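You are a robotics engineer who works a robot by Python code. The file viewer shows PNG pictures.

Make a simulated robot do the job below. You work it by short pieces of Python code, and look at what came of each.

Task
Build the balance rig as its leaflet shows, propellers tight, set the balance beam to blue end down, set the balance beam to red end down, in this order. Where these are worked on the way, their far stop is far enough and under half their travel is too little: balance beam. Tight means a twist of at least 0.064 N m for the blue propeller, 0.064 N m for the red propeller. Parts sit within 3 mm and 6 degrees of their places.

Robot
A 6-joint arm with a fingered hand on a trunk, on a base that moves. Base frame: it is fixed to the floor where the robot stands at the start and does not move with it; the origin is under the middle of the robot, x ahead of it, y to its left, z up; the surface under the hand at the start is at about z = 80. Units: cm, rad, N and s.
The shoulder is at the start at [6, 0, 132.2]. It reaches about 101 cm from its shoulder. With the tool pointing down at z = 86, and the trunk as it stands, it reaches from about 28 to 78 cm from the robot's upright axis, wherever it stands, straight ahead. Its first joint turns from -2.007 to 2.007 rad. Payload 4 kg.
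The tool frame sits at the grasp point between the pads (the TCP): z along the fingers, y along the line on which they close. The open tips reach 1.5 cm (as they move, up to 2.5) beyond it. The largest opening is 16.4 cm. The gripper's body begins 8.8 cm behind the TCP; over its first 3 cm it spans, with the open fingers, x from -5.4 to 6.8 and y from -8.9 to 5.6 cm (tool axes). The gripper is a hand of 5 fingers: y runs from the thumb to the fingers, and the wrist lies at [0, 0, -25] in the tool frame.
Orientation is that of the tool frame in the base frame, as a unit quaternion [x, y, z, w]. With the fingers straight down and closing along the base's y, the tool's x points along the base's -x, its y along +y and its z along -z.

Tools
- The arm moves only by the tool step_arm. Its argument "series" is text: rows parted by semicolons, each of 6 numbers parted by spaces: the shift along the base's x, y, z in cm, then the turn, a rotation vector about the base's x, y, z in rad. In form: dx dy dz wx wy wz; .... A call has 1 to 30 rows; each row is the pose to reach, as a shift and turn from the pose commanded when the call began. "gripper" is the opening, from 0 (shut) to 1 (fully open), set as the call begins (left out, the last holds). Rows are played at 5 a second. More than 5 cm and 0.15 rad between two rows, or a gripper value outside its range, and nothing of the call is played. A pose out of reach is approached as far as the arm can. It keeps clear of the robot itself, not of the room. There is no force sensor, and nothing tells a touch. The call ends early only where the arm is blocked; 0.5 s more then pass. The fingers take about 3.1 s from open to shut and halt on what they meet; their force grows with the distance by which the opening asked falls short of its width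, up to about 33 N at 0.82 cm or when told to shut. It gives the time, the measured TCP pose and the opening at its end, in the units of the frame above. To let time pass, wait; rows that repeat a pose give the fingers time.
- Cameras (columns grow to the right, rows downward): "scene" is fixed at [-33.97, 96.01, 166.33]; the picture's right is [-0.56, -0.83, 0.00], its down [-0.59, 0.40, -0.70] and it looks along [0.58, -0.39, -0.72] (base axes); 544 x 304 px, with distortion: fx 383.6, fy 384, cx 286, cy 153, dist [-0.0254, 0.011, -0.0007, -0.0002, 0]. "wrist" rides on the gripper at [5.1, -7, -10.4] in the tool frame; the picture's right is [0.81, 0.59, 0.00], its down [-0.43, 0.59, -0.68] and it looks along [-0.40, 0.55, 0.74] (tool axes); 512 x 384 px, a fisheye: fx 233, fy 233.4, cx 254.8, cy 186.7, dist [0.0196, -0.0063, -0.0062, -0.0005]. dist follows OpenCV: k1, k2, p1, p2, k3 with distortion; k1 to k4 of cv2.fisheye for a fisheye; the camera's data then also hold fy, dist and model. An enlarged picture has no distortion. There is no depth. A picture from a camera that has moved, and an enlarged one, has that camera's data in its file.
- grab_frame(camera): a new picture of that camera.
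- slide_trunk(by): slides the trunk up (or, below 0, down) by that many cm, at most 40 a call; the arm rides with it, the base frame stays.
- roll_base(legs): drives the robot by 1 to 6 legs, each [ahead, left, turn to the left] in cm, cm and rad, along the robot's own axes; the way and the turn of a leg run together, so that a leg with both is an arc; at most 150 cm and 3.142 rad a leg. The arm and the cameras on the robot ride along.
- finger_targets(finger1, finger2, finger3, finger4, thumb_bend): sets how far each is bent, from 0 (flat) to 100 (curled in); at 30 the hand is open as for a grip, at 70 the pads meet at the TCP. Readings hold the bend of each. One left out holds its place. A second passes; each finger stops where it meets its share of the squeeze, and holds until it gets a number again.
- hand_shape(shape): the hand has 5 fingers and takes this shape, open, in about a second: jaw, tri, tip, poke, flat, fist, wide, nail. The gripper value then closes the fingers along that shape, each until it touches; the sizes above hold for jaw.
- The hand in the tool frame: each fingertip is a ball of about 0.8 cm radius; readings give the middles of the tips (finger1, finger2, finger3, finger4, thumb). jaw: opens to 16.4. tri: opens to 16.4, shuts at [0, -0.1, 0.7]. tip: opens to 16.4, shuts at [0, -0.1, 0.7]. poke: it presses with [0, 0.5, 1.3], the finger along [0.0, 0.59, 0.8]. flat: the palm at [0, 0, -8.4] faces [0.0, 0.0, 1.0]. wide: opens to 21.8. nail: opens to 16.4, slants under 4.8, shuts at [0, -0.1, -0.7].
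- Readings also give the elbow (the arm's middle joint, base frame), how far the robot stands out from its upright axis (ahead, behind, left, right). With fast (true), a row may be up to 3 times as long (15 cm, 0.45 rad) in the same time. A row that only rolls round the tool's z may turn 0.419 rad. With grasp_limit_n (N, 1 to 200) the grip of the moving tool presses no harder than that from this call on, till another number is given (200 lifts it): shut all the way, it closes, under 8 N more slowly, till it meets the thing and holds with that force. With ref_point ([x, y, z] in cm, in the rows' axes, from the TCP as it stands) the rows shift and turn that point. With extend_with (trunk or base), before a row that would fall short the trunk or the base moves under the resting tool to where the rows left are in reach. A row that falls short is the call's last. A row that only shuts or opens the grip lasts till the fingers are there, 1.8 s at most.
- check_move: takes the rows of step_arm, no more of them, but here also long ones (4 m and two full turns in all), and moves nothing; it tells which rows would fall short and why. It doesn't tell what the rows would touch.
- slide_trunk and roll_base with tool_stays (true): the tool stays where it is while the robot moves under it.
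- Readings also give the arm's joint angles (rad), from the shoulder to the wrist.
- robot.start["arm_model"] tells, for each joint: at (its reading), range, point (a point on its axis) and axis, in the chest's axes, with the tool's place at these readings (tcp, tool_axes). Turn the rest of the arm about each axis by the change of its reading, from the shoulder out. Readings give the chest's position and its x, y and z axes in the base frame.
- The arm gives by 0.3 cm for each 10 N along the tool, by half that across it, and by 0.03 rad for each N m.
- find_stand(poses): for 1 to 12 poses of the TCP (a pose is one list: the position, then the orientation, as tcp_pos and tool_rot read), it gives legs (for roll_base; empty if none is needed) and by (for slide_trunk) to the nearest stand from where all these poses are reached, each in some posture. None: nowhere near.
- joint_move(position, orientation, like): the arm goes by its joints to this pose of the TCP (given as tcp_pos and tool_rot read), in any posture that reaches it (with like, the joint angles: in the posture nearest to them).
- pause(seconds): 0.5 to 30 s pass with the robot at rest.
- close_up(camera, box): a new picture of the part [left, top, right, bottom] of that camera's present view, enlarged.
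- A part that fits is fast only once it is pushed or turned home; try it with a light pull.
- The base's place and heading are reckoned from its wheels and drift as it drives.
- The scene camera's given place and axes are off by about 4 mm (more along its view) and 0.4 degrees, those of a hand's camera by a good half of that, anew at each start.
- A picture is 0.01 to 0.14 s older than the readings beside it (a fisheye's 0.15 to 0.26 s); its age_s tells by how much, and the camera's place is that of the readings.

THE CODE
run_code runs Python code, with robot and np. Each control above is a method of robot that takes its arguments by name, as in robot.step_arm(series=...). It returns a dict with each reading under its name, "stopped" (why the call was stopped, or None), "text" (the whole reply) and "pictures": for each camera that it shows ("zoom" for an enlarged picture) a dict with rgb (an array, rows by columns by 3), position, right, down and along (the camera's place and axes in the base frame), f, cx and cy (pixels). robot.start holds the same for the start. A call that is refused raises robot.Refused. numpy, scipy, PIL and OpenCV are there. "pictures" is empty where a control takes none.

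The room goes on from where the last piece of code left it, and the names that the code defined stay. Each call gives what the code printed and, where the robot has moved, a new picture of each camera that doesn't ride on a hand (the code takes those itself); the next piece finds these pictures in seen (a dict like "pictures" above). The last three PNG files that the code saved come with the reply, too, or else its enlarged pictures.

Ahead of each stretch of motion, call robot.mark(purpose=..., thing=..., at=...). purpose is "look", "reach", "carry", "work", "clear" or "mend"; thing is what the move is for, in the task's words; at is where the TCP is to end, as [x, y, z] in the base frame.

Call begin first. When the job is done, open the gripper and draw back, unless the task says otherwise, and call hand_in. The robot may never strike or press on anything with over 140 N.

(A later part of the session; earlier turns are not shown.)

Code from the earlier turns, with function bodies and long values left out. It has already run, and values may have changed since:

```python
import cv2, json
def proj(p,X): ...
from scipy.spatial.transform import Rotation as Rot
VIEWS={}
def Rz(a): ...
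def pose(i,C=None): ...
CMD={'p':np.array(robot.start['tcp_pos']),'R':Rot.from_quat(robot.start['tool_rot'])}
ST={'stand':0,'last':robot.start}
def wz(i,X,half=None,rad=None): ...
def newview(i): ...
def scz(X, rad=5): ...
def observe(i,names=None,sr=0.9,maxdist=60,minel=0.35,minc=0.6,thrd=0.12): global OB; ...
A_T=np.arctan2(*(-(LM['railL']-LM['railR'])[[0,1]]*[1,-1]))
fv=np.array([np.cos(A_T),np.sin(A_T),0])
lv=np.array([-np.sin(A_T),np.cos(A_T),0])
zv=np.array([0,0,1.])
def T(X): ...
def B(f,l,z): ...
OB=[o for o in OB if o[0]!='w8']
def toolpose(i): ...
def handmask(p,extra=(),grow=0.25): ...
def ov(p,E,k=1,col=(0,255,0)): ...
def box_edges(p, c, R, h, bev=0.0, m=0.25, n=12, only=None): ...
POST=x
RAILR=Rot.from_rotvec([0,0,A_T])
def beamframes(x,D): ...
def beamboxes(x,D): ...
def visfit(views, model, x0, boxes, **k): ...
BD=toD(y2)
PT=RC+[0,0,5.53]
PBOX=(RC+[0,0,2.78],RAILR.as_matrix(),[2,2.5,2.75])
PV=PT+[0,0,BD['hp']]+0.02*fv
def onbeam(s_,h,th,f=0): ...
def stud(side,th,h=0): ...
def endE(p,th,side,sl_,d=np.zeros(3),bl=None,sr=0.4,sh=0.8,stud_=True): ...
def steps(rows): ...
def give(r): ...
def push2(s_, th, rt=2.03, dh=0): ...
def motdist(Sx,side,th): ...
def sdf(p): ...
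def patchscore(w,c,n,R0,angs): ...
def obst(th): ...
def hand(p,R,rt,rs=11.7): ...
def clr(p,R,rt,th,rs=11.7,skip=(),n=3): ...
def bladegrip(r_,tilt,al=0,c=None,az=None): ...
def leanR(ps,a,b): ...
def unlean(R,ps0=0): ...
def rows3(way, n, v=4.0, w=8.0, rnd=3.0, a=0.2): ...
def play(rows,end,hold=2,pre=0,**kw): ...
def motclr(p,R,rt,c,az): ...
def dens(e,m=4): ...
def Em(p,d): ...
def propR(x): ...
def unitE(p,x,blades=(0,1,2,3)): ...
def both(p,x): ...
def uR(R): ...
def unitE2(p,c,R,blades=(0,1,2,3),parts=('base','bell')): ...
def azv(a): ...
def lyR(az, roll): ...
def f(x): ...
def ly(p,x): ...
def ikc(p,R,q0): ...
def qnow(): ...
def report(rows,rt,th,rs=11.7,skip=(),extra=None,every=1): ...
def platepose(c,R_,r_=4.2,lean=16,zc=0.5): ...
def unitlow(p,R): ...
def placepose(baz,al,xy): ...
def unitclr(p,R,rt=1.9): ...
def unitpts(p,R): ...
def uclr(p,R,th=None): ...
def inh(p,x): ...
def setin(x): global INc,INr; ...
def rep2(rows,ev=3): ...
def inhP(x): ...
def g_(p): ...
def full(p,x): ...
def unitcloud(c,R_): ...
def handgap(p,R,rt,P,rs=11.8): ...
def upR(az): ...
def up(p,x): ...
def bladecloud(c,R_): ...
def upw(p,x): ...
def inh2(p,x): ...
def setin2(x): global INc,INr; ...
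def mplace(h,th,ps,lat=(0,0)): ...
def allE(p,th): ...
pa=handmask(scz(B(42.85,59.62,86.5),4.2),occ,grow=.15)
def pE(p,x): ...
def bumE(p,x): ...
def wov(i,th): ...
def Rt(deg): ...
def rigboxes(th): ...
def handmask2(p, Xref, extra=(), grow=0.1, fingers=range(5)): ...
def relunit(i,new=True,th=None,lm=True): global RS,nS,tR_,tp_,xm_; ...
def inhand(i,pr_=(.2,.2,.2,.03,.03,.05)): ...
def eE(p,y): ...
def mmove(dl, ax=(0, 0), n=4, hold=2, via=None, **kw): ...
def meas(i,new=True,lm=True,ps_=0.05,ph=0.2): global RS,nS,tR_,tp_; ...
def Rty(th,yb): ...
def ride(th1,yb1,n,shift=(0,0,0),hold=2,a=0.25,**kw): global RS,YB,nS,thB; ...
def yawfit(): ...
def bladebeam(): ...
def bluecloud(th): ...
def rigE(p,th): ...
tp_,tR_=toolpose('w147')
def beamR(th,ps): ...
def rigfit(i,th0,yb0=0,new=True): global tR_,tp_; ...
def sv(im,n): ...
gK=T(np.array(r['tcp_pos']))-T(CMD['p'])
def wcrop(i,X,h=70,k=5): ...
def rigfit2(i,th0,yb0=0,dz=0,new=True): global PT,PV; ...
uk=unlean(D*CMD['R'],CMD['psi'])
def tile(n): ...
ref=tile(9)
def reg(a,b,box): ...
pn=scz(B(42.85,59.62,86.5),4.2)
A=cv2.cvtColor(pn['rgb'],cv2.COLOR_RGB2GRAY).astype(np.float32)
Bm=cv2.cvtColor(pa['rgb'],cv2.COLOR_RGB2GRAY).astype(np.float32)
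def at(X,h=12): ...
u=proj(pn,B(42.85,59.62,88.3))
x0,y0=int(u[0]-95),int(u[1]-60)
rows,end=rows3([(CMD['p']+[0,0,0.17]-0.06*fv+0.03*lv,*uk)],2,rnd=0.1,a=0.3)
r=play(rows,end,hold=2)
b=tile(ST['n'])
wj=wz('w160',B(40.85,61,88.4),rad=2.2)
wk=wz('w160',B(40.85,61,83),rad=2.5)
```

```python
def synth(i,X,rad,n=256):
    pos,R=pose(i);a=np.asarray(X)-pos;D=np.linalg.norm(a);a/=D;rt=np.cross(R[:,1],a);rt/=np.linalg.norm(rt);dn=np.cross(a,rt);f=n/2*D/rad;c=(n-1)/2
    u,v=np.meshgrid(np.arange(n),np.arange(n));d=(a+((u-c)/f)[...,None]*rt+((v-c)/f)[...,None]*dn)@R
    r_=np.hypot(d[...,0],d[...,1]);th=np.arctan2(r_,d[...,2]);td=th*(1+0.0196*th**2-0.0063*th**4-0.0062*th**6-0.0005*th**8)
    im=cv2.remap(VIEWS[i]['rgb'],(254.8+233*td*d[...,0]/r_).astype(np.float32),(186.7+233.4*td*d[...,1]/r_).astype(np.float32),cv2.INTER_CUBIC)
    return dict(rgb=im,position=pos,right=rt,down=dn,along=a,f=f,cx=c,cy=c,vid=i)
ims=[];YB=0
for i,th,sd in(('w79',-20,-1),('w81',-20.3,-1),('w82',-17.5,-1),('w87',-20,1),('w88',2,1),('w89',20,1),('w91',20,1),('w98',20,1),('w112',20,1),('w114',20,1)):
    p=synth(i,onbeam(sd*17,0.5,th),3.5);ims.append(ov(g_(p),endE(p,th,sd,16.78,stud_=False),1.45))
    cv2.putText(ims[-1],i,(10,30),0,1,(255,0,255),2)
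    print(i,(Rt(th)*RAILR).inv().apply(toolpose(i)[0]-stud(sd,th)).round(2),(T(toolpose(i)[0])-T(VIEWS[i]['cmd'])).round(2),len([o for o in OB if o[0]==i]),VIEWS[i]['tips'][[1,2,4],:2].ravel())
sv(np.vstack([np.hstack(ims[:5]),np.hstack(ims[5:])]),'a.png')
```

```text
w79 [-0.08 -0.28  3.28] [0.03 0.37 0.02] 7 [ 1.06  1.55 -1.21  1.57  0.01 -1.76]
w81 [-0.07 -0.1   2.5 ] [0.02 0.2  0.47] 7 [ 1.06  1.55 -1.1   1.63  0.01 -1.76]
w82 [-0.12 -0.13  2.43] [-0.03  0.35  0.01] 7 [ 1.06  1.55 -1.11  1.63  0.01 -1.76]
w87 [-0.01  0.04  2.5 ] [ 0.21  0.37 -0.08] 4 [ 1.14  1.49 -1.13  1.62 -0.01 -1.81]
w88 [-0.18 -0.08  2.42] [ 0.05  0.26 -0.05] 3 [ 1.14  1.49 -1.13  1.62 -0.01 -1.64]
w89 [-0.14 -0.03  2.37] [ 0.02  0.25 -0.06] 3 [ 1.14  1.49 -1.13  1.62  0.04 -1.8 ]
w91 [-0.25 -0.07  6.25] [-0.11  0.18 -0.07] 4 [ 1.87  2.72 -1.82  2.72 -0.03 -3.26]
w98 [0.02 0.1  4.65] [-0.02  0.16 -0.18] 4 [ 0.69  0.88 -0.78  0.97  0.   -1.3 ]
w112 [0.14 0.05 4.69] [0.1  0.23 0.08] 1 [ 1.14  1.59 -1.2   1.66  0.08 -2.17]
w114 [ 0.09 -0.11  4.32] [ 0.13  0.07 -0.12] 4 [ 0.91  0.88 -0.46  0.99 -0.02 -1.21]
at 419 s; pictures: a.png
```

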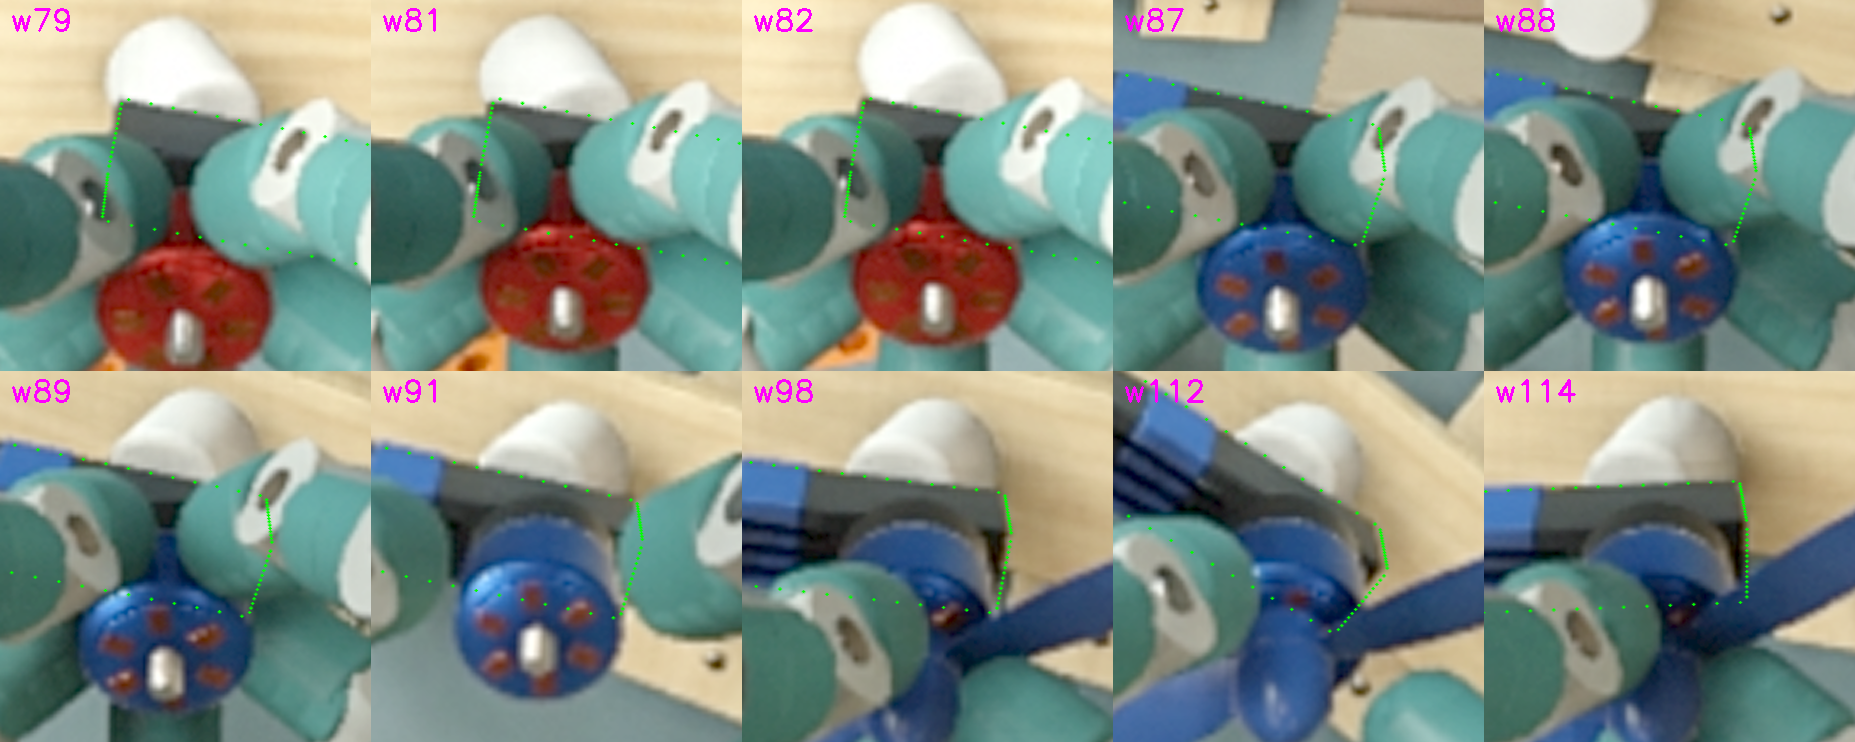

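```python
YB=0;offK=0.03*fv+0.24*lv-0.05*zv;relK=np.array([0.22,-2.03,4.12])
R_0=CMD['R'];th0=19.3;rows=[];n=13;a=0.25;t=np.arange(1,n+1)/n;sfr=np.where(t<a,t**2/(2*a),np.where(t>1-a,1-a-(1-t)**2/(2*a),t-a/2))/(1-a)
def kpose(th,pre=0.06): return PV+(Rt(th)*RAILR).apply(relK)-offK-zv*pre,Rt(th)*Rt(th0).inv()*R_0
p_,R_=kpose(th0);print(T(p_)-T(CMD['p']));rows=[np.r_[(p_-CMD['p'])*0.6,0,0,0],np.r_[p_-CMD['p'],0,0,0]]
for u in sfr:
    p_,R_=kpose(th0+(-20.3-th0)*u);rows.append(np.r_[p_-CMD['p'],(R_*R_0.inv()).as_rotvec()])
rows=np.array(rows);print(steps(rows))
robot.mark(purpose='mend',thing='post',at=[float(a) for a in p_])
r=play(rows,(p_,R_,unlean(R_,CMD['psi'])[0]),hold=2);thB=-20.1;RS=Rt(thB)*RAILR;nS=RS.apply([0,0,1]);uk=unlean(CMD['R'],CMD['psi'])
xb=rigfit2('w161',-20,0,0)
def regs(ref=ref):
    b=tile(ST['n']);o={}
    for nm,bx in(('washer',(290,40,335,90)),('post top',(255,140,305,190)),('post bottom',(262,215,305,262))):
        try: o[nm]=np.round(reg(ref,b,bx)[0],2).tolist()
        except Exception: o[nm]=None
    print({k:None if v is None else [round(a,2) for a in v] for k,v in o.items()})
regs()
```

```text
[ 0.025  0.001 -0.384]
(np.float64(0.33), np.float64(0.071), np.float64(0.071))
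t 422.6 tcp [25.05, 66.17, 95.91] err [-0.041  0.106  0.226] [ 2.21  -5.284 -3.22 ] open 2.64 stopped None
  q [-0.724, 0.695, 0.0, 2.169, 1.311, 0.372, -0.817] bend [27.0, 66.0, 65.0, 27.0, 64.0] chest [-8.48, 30.02, 132.21]
  tips [[8.93, -2.84, 0.48], [0.58, 1.69, 0.48], [-1.12, 1.64, 0.53], [-8.92, -2.97, 0.52], [0.0, -1.96, 0.58]]
pnp w161 [-0.067  0.15  -0.088] [-4.872 -1.066  0.619] {'oh1': 0.0, 'oh2': 0.02, 'jsB': 0.03, 'railL': 0.01, 'jsF': 0.01, 'footRF': 0.02, 'jsL': 0.01, 'jsR': 0.03}
Traceback (most recent call last):
  File "code55", line 6, in fitbeam
    return visfit(views,lambda p,x:beamE(p,x,BD,parts),x0,lambda x:list(beamboxes(x,BD).values())+list(more),stages=stages,prior=prior)
  File "code52", line 36, in visfit
    x=edgefit(views,m2,x,srs=srs,**k)
  File "code11", line 58, in edgefit
    s_=least_squares(f,x,x_scale='jac');x=s_.x
  File "code11", line 54, in f
    U=np.vstack([proj(p,e) for e in model(p,y)]);r.append(((U-t[0])*t[1]).sum(1)*t[2])
                                                            ~^~~~~
ValueError: operands could not be broadcast together with shapes (261,2) (371,2)
at 423 s; pictures: scene, 2440_zoom.png, 2441_zoom.png, 2442_zoom.png
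```

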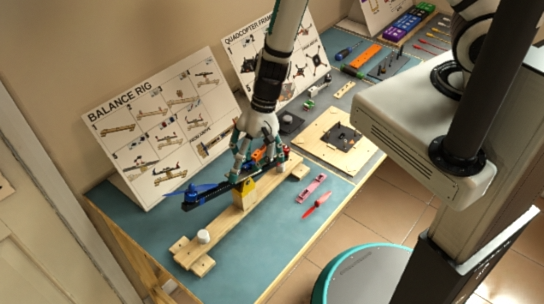

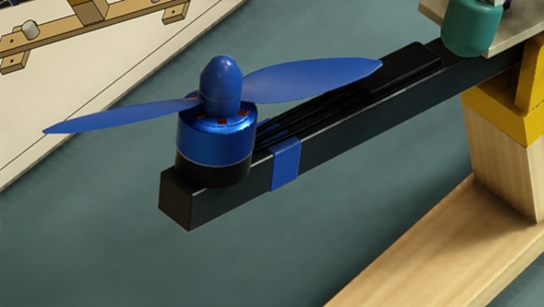

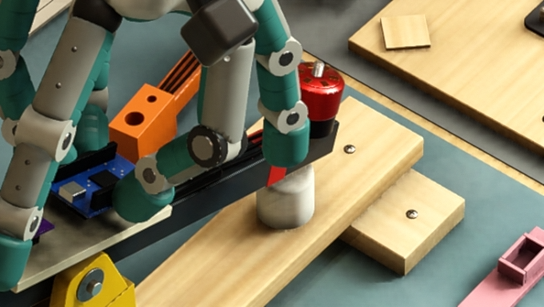

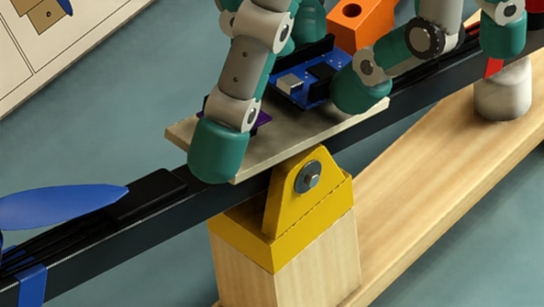

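```python
def rigfit(i,th0,yb0=0,new=True):
    global tp_,tR_
    if new:
        newview(i)
        try: observe(i)
        except Exception as e: print('no landmarks')
    ST['wv']=i;tp_,tR_=toolpose(i)
    wd_=handmask(wz(i,onbeam(0.5,1,th0),rad=6),grow=.1)
    x0=np.array([*(PT+0.02*fv),0,0,A_T+np.radians(yb0),np.radians(th0)])
    Rb,P,Rm=beamframes(x0,BD);UC_=bluecloud(th0)[::3];occ=[np.r_[a,0.35] for a in UC_]+[np.r_[stud(-1,th0,h),1.5] for h in(.6,1.4,2.2)]
    Vb=[handmask(scz(P+Rm[:,1]*d_,4),occ,grow=.15) for d_ in (14,-15,0)]
    def model(p,x):
        bx=beamboxes(x,BD);b0=beamboxes(x0,BD);E=[]
        for n in('br','beam','deck'):
            c0,R0,h=b0[n];c,R,_=bx[n]
            E+=[c+((e-c0)@R0)@R.T for e in box_edges(p,c0,R0,h,only=None if n=='br' else 'sil',n={'beam':40,'deck':24}.get(n,10),m=0.15)]
        return E
    xb,m2=visfit(Vb+[wd_],model,x0,lambda x:list(beamboxes(x,BD).values())+[PBOX]+rigboxes(th0)[6:8],prior=[.15,.15,.15,.02,.02,.1,.1],stages=((8,6),(3,2),(2,1.2)))
    Rb,P,Rm=beamframes(xb,BD);print('base',T(xb[:3])-T(x0[:3]),'pivot',T(P)-T(PV),'tilt about f,l',np.degrees([xb[3:5]@fv[:2],xb[3:5]@lv[:2]]),'yaw',np.degrees(xb[5]-A_T),'th',np.degrees(xb[6]))
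    print('tool in beam',Rm.T@(tp_-P),'tool-cmd',T(tp_)-T(CMD['p']))
    im=np.vstack([np.hstack([ov(Vb[0],m2(Vb[0],xb),1.3),ov(Vb[1],m2(Vb[1],xb),1.3)]),np.hstack([ov(Vb[2],m2(Vb[2],xb),1.3),cv2.resize(scz(B(41.5,60,86),4)['rgb'],None,fx=1.3,fy=1.3)])])
    ST['n']=ST.get('n',0)+1;sv(np.hstack([cv2.resize(ov(g_(wd_),m2(wd_,xb),2),(im.shape[0],im.shape[0])),im]),f'r{ST["n"]}.png');return xb
def regs(ref=ref):
    b=tile(ST['n']);o={}
    for nm,bx in(('washer',(290,40,335,90)),('post top',(255,140,305,190)),('post bottom',(262,215,305,262))):
        try: o[nm]=[round(float(a),2) for a in reg(ref,b,bx)[0]]
        except Exception: o[nm]=None
    print(o)
xb=rigfit('w161',-20,0,new=False);regs()
```

```text
base [ 0.009 -0.063  0.024] pivot [ 0.009 -0.055  0.024] tilt about f,l [-0.112 -0.001] yaw -1.0794991997793066 th -19.070378698616928
tool in beam [ 0.255 -1.984  4.075] tool-cmd [0.013 0.314 0.083]
{'washer': [0.86, -1.19], 'post top': [0.69, -1.18], 'post bottom': [0.21, -0.4]}
at 423 s; pictures: r12.png
```

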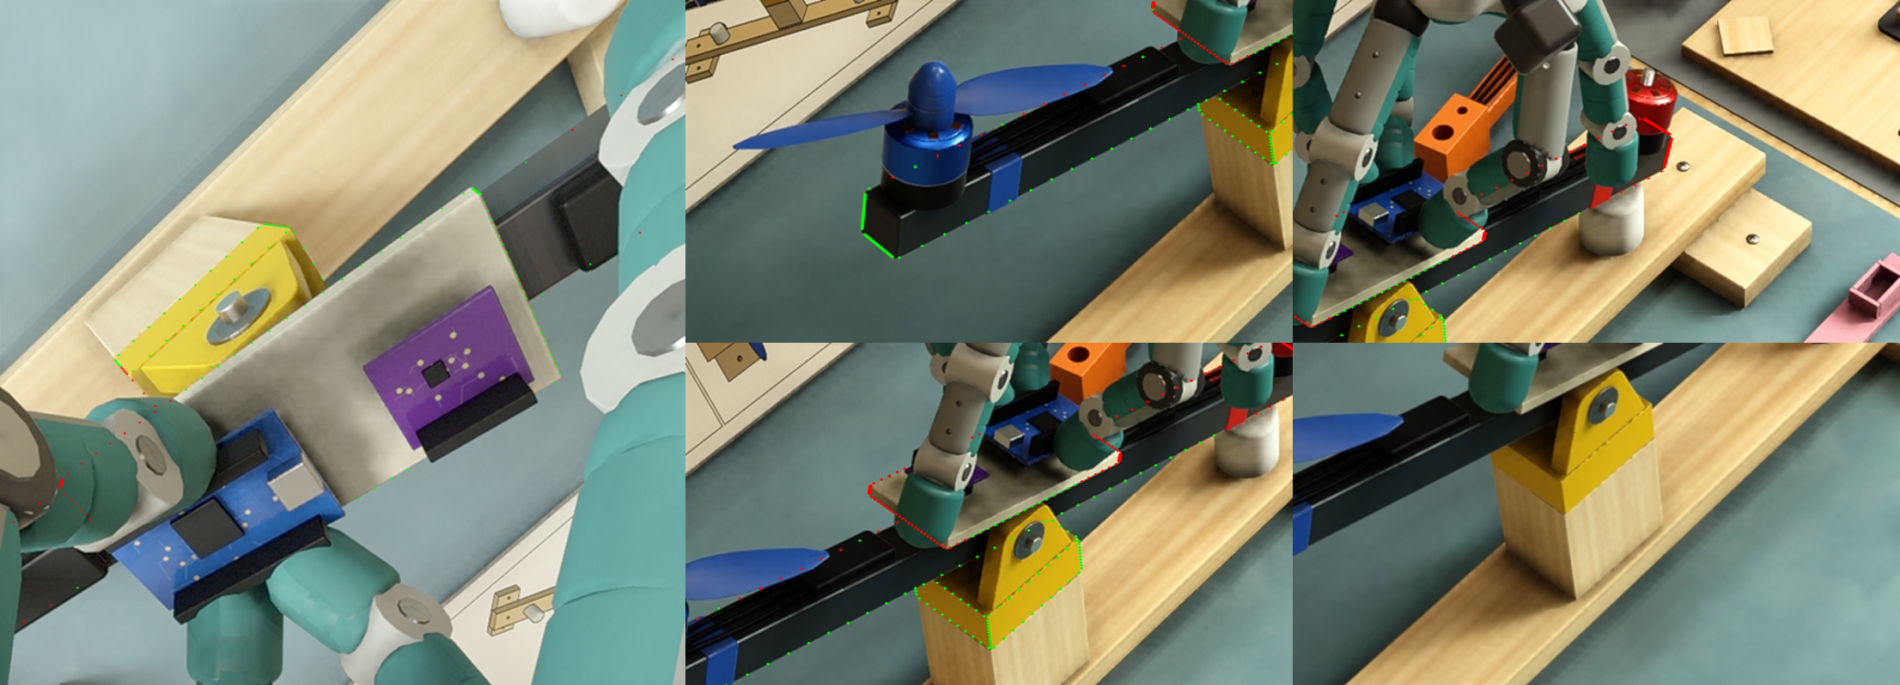

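```python
off=tp_-CMD['p'];rows=[]
for u in(0.4,0.8,1.0):
    D=Rot.from_rotvec([0,0,np.radians(1.4*u)]);p_=PV+D.apply(tp_-PV)-off+zv*0.06*u+0.03*u*lv;rows.append(np.r_[p_-CMD['p'],D.as_rotvec()])
R_=D*CMD['R'];r=play(np.array(rows),(p_,R_,unlean(R_,CMD['psi'])[0]),hold=1);uk=unlean(CMD['R'],CMD['psi'])
xb=rigfit('w162',-19.5,0);regs()
```

```text
t 423.6 tcp [25.17, 66.05, 95.89] err [ 0.013 -0.071  0.146] [ 2.021 -6.443 -0.118] open 2.59 stopped None
  q [-0.719, 0.698, 0.0, 2.159, 1.272, 0.38, -0.806] bend [27.0, 66.0, 65.0, 27.0, 64.0] chest [-8.48, 30.04, 132.21]
  tips [[8.93, -2.84, 0.48], [0.58, 1.69, 0.48], [-1.12, 1.64, 0.53], [-8.92, -2.97, 0.52], [0.0, -1.96, 0.58]]
pnp w162 [-0.082  0.071 -0.143] [-0.431 -0.558 -3.51 ] {'oh1': 0.01, 'oh2': 0.01, 'jsB': 0.03, 'railL': 0.01, 'footRF': 0.02, 'jsL': 0.02, 'jsR': 0.03}
base [ 0.054 -0.08   0.038] pivot [ 0.095 -0.064  0.037] tilt about f,l [-0.227  0.566] yaw -0.8569266558192804 th -19.892441477690344
tool in beam [ 0.258 -1.958  4.094] tool-cmd [0.067 0.249 0.021]
{'washer': [-0.54, -3.25], 'post top': [0.13, -2.26], 'post bottom': [0.32, -0.45]}
at 424 s; pictures: scene, r13.png
```

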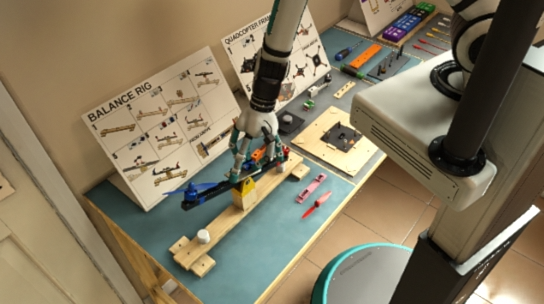

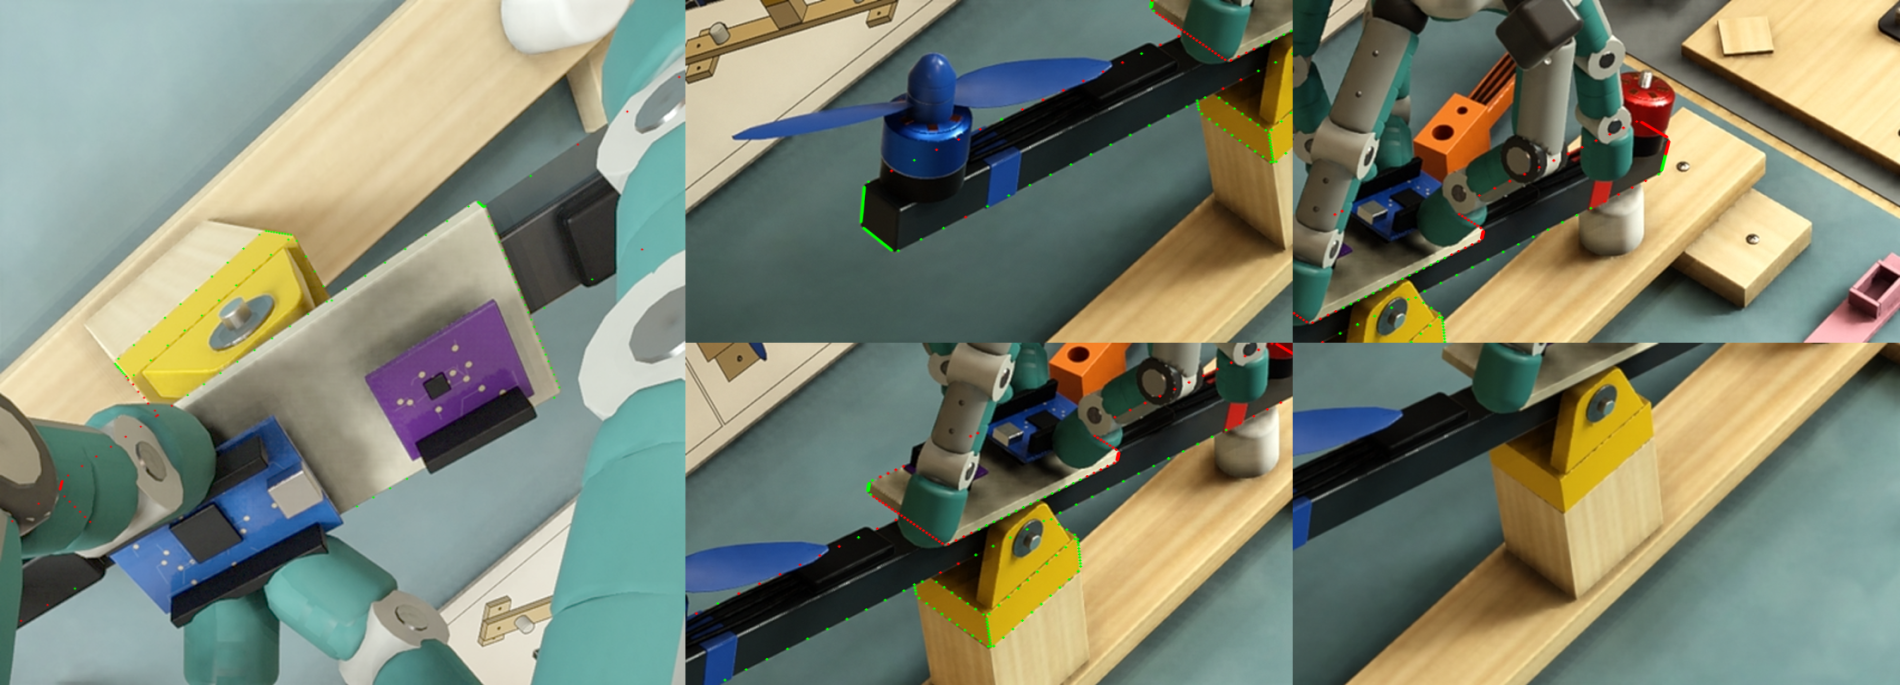

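```python
off=tp_-CMD['p'];rows=[]
for u in(0.4,0.8,1.0):
    D=Rot.from_rotvec([0,0,np.radians(1.8*u)])*Rot.from_rotvec(-np.radians(1.0*u)*fv);p_=PV+D.apply(tp_-PV)-off+zv*0.03*u+0.05*u*lv-0.16*u*fv;rows.append(np.r_[p_-CMD['p'],D.as_rotvec()])
R_=D*CMD['R'];r=play(np.array(rows),(p_,R_,unlean(R_,CMD['psi'])[0]),hold=1);uk=unlean(CMD['R'],CMD['psi'])
xb=rigfit('w163',-19,0);regs()
```

```text
t 424.5 tcp [25.14, 66.26, 95.81] err [ 0.074  0.042 -0.021] [ -0.161  -5.328 -11.069] open 2.57 stopped None
  q [-0.728, 0.695, 0.0, 2.15, 1.197, 0.379, -0.747] bend [27.0, 67.0, 65.0, 27.0, 64.0] chest [-8.47, 30.05, 132.21]
  tips [[8.93, -2.84, 0.48], [0.57, 1.6, 0.57], [-1.06, 1.53, 0.53], [-8.92, -2.97, 0.52], [-0.05, -1.94, 0.67]]
pnp w163 [-0.033  0.17   0.028] [-3.257 -1.321 -0.718] {'oh1': 0.0, 'oh2': 0.02, 'jsB': 0.03, 'railL': 0.01, 'footRF': 0.02, 'jsL': 0.01, 'jsR': 0.02}
base [ 0.032 -0.072  0.019] pivot [ 0.06  -0.075  0.018] tilt about f,l [0.037 0.389] yaw -0.7952469996590971 th -18.20625307783805
tool in beam [ 0.279 -1.946  4.103] tool-cmd [0.107 0.208 0.008]
{'washer': [0.5, -2.62], 'post top': [0.82, -1.82], 'post bottom': [0.57, -0.45]}
at 425 s; pictures: scene, r14.png
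```

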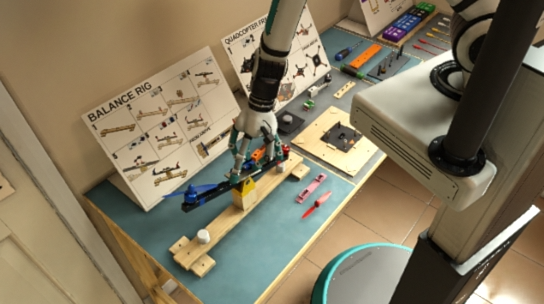

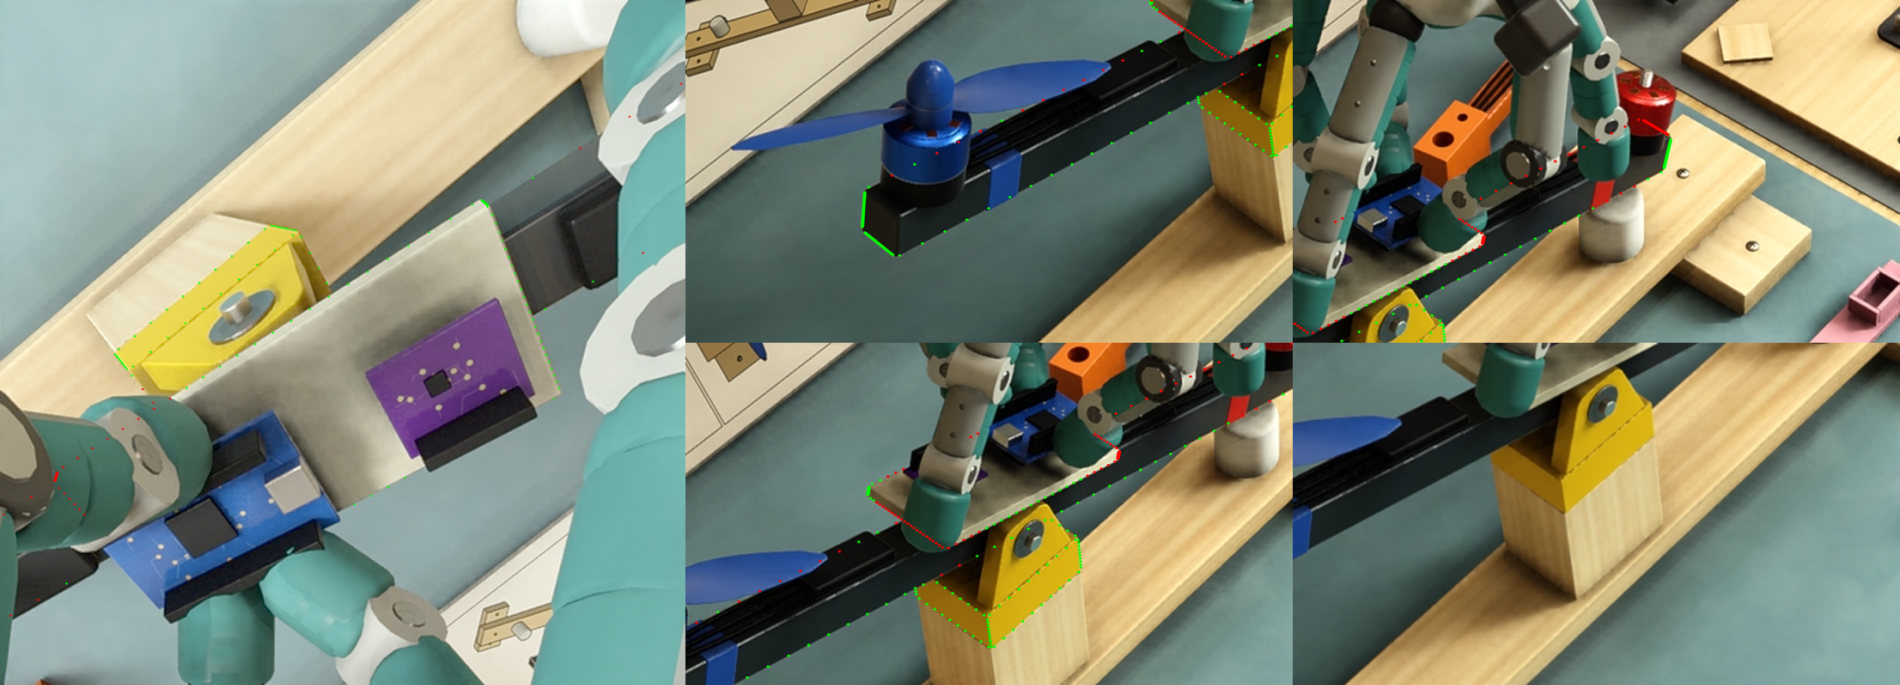

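```python
def handyaw(R):
    v=R.apply([1,0,0]);return np.degrees(np.arctan2(-(v@fv),v@lv))
for i in('w151','w153','w155','w156','w159','w160','w161','w162','w163'): print(i,round(handyaw(toolpose(i)[1]),2),end='; ')
off=tp_-CMD['p'];rows=[];dy=-(handyaw(tR_)-handyaw(toolpose('w160')[1]))+0.5;print(dy)
for u in(0.4,0.8,1.0):
    D=Rot.from_rotvec([0,0,np.radians(dy*u)]);p_=CMD['p']+zv*0.33*u+0.05*u*lv-0.1*u*fv;rows.append(np.r_[p_-CMD['p'],D.as_rotvec()])
R_=D*CMD['R'];r=play(np.array(rows),(p_,R_,unlean(R_,CMD['psi'])[0]),hold=1);uk=unlean(CMD['R'],CMD['psi'])
xb=rigfit('w164',-18,0);regs();print(handyaw(tR_))
```

```text
w151 2.25; w153 -0.97; w155 -1.67; w156 -1.67; w159 -0.51; w160 -0.52; w161 -0.66; w162 0.62; w163 2.15; -2.1643461759519598
t 425.8 tcp [25.1, 66.37, 96.02] err [ 0.144  0.133 -0.141] [ 4.21  -4.067 -6.748] open 2.57 stopped None
  q [-0.733, 0.686, 0.0, 2.161, 1.236, 0.37, -0.744] bend [27.0, 66.0, 65.0, 27.0, 64.0] chest [-8.45, 30.04, 132.21]
  tips [[8.93, -2.84, 0.48], [0.72, 1.58, 0.46], [-1.06, 1.53, 0.53], [-8.92, -2.97, 0.52], [-0.05, -1.94, 0.67]]
pnp w164 [-0.074  0.071 -0.063] [-3.73  -6.227  5.771] {'oh1': 0.01, 'oh2': 0.01, 'jsB': 0.03, 'railL': 0.01, 'jsF': 0.02, 'footRF': 0.02, 'jsL': 0.02, 'jsR': 0.03}
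base [ 0.059 -0.042  0.059] pivot [ 0.025 -0.059  0.059] tilt about f,l [ 0.242 -0.46 ] yaw 0.1423049010826464 th -15.471760764989904
tool in beam [ 0.264 -1.938  4.179] tool-cmd [ 0.158  0.312 -0.067]
{'washer': [0.58, -2.35], 'post top': [0.57, -1.72], 'post bottom': [0.22, -0.42]}
0.46090679869732804
at 426 s; pictures: scene, r15.png
```

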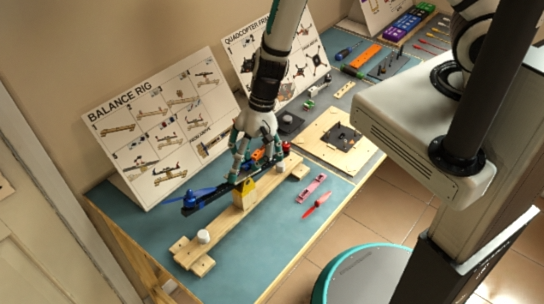

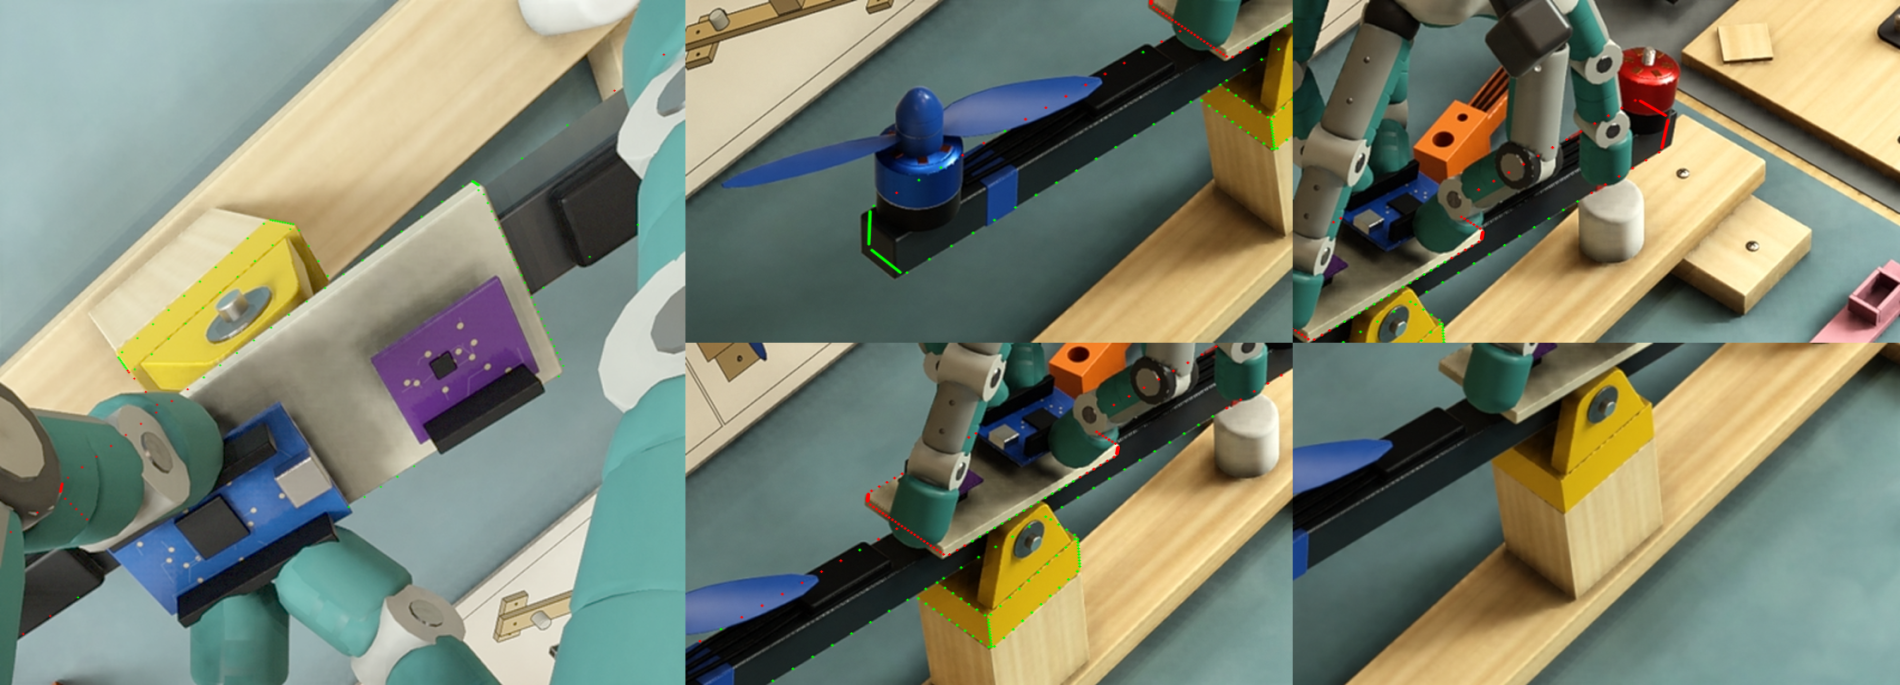

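```python
def postfit(i):
    ST['wv']=i
    V=[handmask(scz(B(42.0,59.62,85.5),3),grow=.15)]
    w_=wz(i,B(40.9,59.6,86),rad=4.0)
    if w_ is not None: V.append(handmask(w_,grow=.1))
    xp0=np.array([*B(42.85,59.62,82.85),0,0,A_T])
    def pE2(p,x):
        R0=Rz(A_T);c0=xp0[:3]+[0,0,POST[5]/2];R=Rot.from_rotvec([x[3],x[4],0]).as_matrix()@Rz(x[5]);c=np.array(x[:3])+R[:,2]*POST[5]/2
        return [c+((e-c0)@R0)@R.T for e in box_edges(p,c0,R0,np.array(POST[3:6])/2,n=20) if e[:,2].mean()<87.5]
    xp,m2=visfit(V,pE2,xp0,lambda x:rigboxes(thB)[:3],stages=((3,2),(2,1.2)),prior=[.2,.2,.03,.005,.005,.1],minq=1.0)
    print('post',T(xp[:3])-T(xp0[:3]),np.degrees(xp[3:]-xp0[3:]))
    sv(np.hstack([cv2.resize(ov(p,m2(p,xp0),2),(int(p['rgb'].shape[1]*680/p['rgb'].shape[0]),680)) for p in V]),'b.png');return xp
thB=-14.5;xp=postfit('w164')
xb=rigfit('w164',-14.5,-0.7,new=False)
for k in ['Sb','Sr','sb','Sp_','SP','spb','sq','s2','s3','s4','sh','sh2','sm','m_']:
    p=globals()[k];u=proj(p,B(40.86,62.12,83));print(k,p.get('vid'),p['rgb'].shape,u.round(),round(p['f']))
```

```text
post [-0.029 -0.071  0.061] [-0.107  0.427 -1.932]
base [ 0.026 -0.075  0.016] pivot [ 0.04  -0.07   0.016] tilt about f,l [-0.071  0.185] yaw -1.0529537999997494 th -14.098556192046553
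tool in beam [ 0.273 -2.034  4.162] tool-cmd [ 0.158  0.312 -0.067]
Sb S (180, 180, 3) [-622.  733.] 2300
Sr S (180, 180, 3) [-680.  794.] 2300
sb S (307, 544, 3) [248.  91.] 2298
Sp_ S (180, 180, 3) [-811.  818.] 2300
SP S (307, 544, 3) [-262. 1142.] 2284
spb S (307, 544, 3) [-144.  308.] 2306
sq S (307, 544, 3) [-89. 260.] 2306
s2 S (307, 544, 3) [152. 121.] 2302
s3 S (307, 544, 3) [137.  -0.] 1186
s4 S (307, 544, 3) [ 61. 437.] 2314
sh S (307, 544, 3) [225. 372.] 777
sh2 S (307, 544, 3) [415. 381.] 1651
sm S (307, 544, 3) [152.  49.] 2302
m_ S (1823, 2518, 3) [1025. 1277.] 2300
at 426 s; pictures: b.png, r16.png
```

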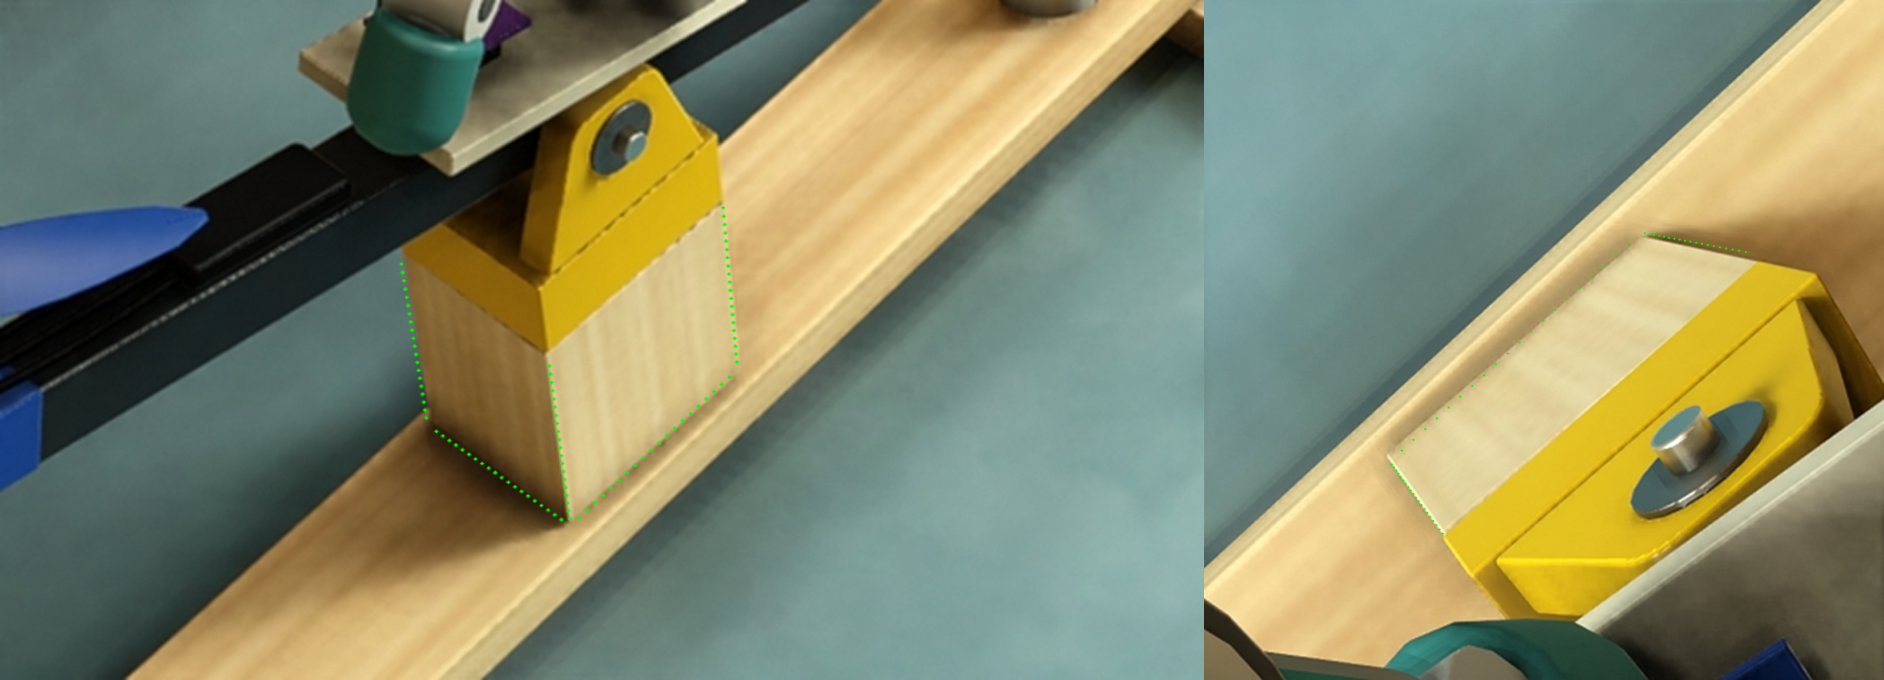

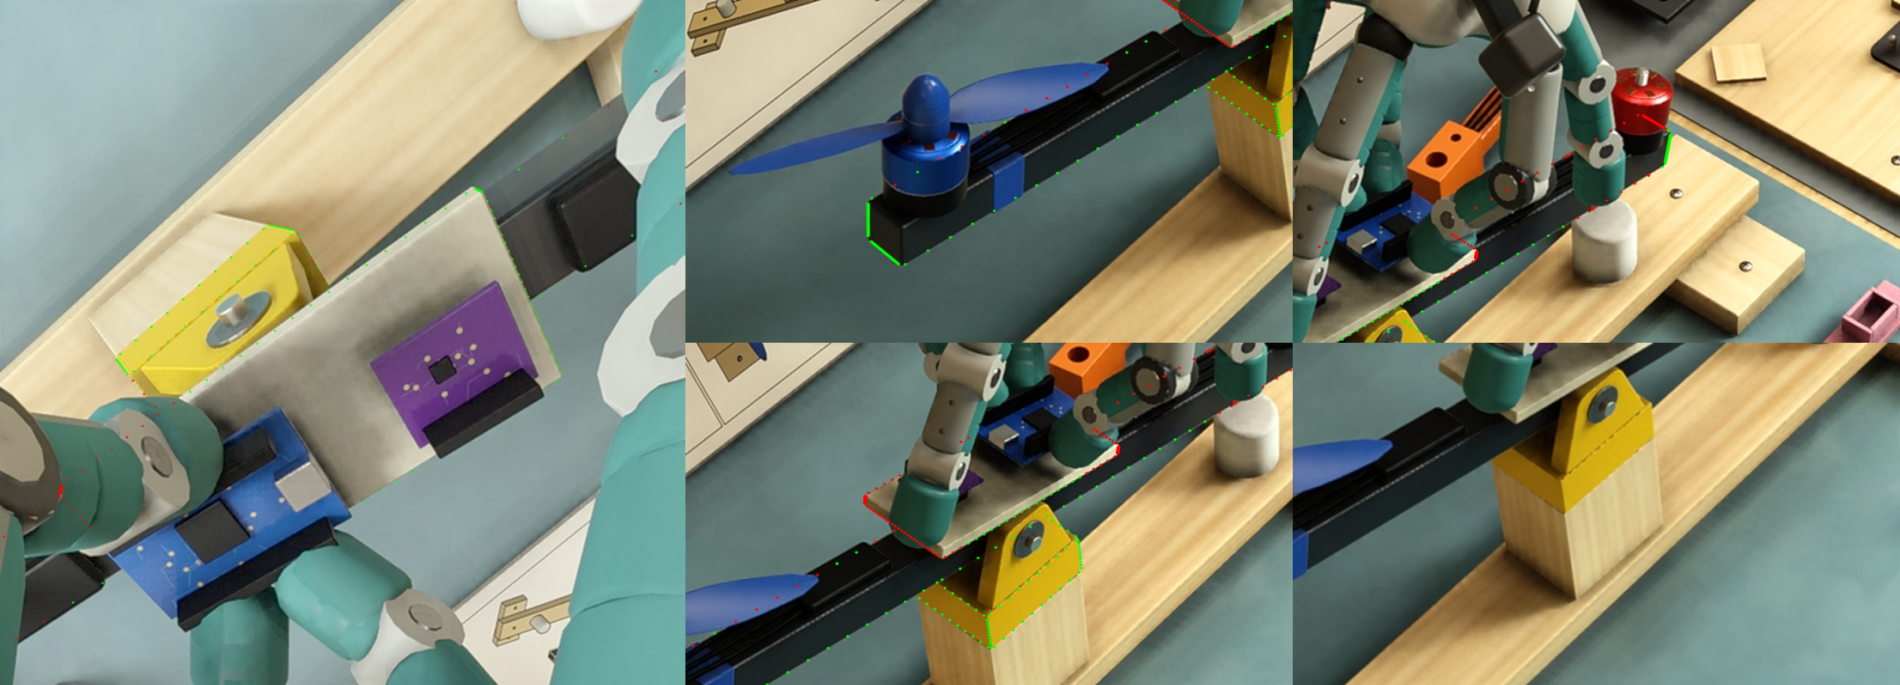

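```python
rows=[]
for u in(0.3,0.6,0.85,1.0):
    D=Rot.from_rotvec([0,0,np.radians(4.2*u)]);p_=CMD['p']-zv*0.25*u-0.05*u*lv+0.06*u*fv;rows.append(np.r_[p_-CMD['p'],D.as_rotvec()])
R_=D*CMD['R'];r=play(np.array(rows),(p_,R_,unlean(R_,CMD['psi'])[0]),hold=2);uk=unlean(CMD['R'],CMD['psi'])
xb=rigfit('w165',-17.5,-0.3);regs();print(handyaw(tR_))
```

```text
t 427.1 tcp [25.09, 66.3, 96.0] err [0.062 0.093 0.089] [ 3.934 -3.41  -6.99 ] open 2.57 stopped None
  q [-0.724, 0.696, 0.0, 2.142, 1.159, 0.394, -0.749] bend [27.0, 66.0, 66.0, 27.0, 64.0] chest [-8.46, 30.04, 132.21]
  tips [[8.93, -2.84, 0.48], [0.62, 1.63, 0.56], [-1.06, 1.53, 0.53], [-8.92, -2.97, 0.52], [-0.05, -1.94, 0.67]]
pnp w165 [-0.025  0.179 -0.048] [-2.524 -0.04  -0.789] {'oh1': 0.01, 'oh2': 0.02, 'jsB': 0.02, 'footLF': 0.01, 'railL': 0.01, 'footRF': 0.02, 'jsL': 0.0, 'jsR': 0.04}
base [-0.03  -0.087  0.004] pivot [-0.036 -0.097  0.004] tilt about f,l [ 0.138 -0.086] yaw 0.8815394788422972 th -16.606691461523276
tool in beam [ 0.323 -1.988  4.154] tool-cmd [0.159 0.226 0.033]
{'washer': [4.3, -2.12], 'post top': [4.95, -0.91], 'post bottom': [3.67, -0.04]}
4.165770401155213
at 427 s; pictures: scene, r17.png
```

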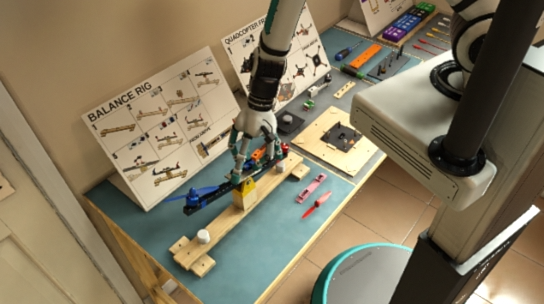

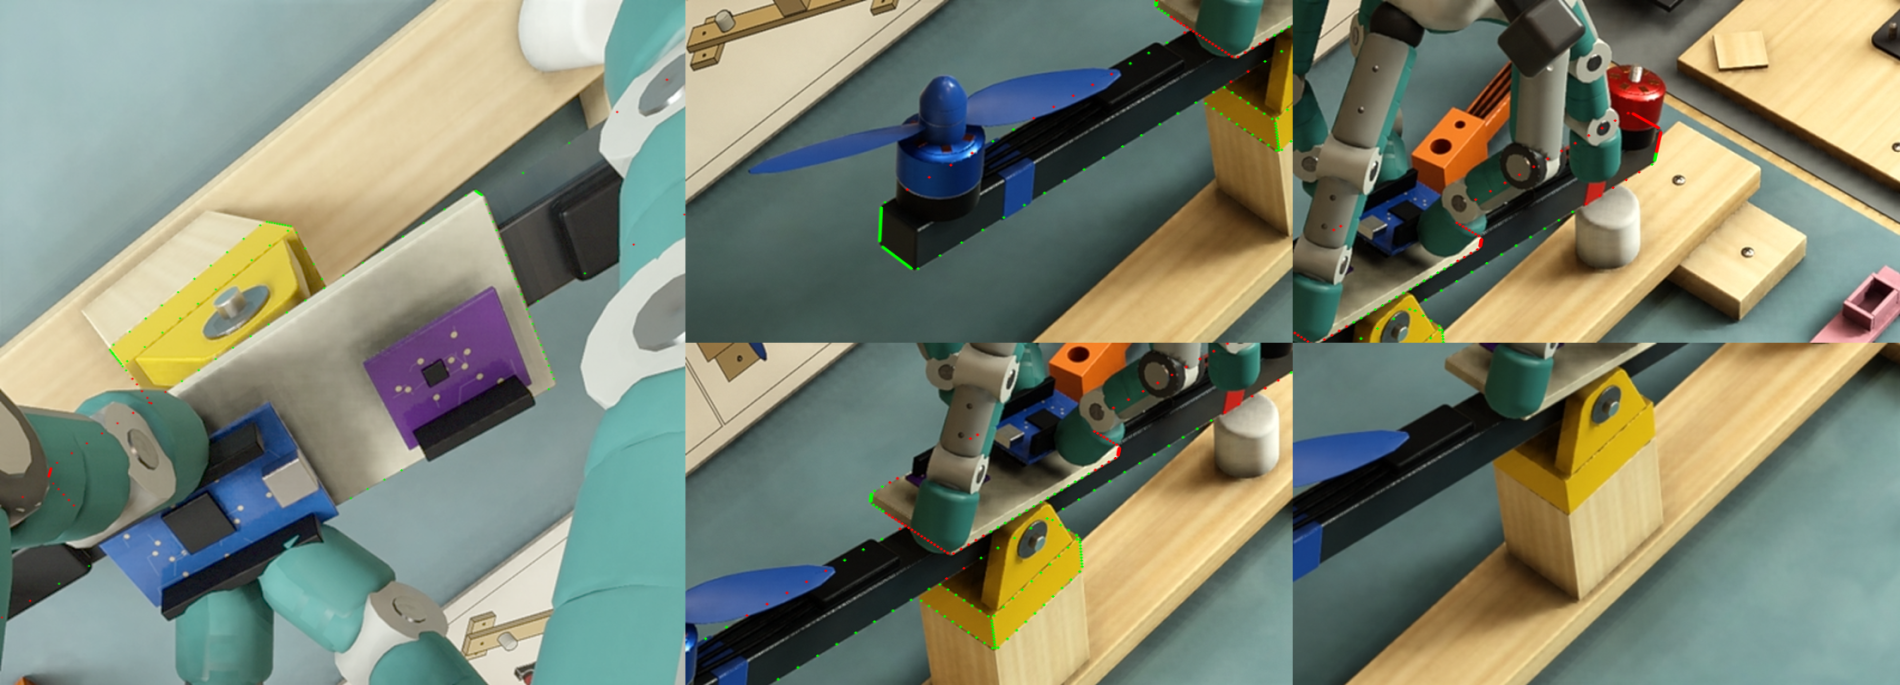

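```python
rows=[]
for u in(0.3,0.6,0.85,1.0):
    D=Rot.from_rotvec([0,0,np.radians(-4.4*u)]);p_=CMD['p']-zv*0.1*u-0.02*u*lv-0.1*u*fv;rows.append(np.r_[p_-CMD['p'],D.as_rotvec()])
R_=D*CMD['R'];r=play(np.array(rows),(p_,R_,unlean(R_,CMD['psi'])[0]),hold=2);uk=unlean(CMD['R'],CMD['psi'])
xb=rigfit('w166',-18,0.2);regs();print(handyaw(tR_))
```

```text
t 428.5 tcp [25.0, 66.11, 95.87] err [ 0.062 -0.049  0.059] [10.013 -5.474 -6.713] open 2.51 stopped None
  q [-0.73, 0.691, 0.0, 2.168, 1.279, 0.368, -0.791] bend [27.0, 66.0, 65.0, 27.0, 64.0] chest [-8.46, 30.01, 132.21]
  tips [[8.93, -2.84, 0.48], [0.66, 1.6, 0.52], [-1.03, 1.55, 0.49], [-8.92, -2.97, 0.52], [-0.05, -1.94, 0.67]]
pnp w166 [ 0.01  0.03 -0.02] [-3.091 -3.269  1.675] {'oh1': 0.01, 'oh2': 0.02, 'jsB': 0.02, 'railL': 0.01, 'jsF': 0.02, 'footRF': 0.02, 'jsL': 0.0, 'jsR': 0.03}
base [-0.081 -0.013  0.053] pivot [-0.149  0.041  0.052] tilt about f,l [-0.736 -0.926] yaw 0.04676717142665202 th -20.110562381541854
tool in beam [ 0.331 -2.01   4.118] tool-cmd [ 0.063  0.217 -0.002]
{'washer': [3.2, 1.45], 'post top': [3.08, 0.98], 'post bottom': [2.11, -0.36]}
0.02253574328161074
at 429 s; pictures: scene, r18.png
```

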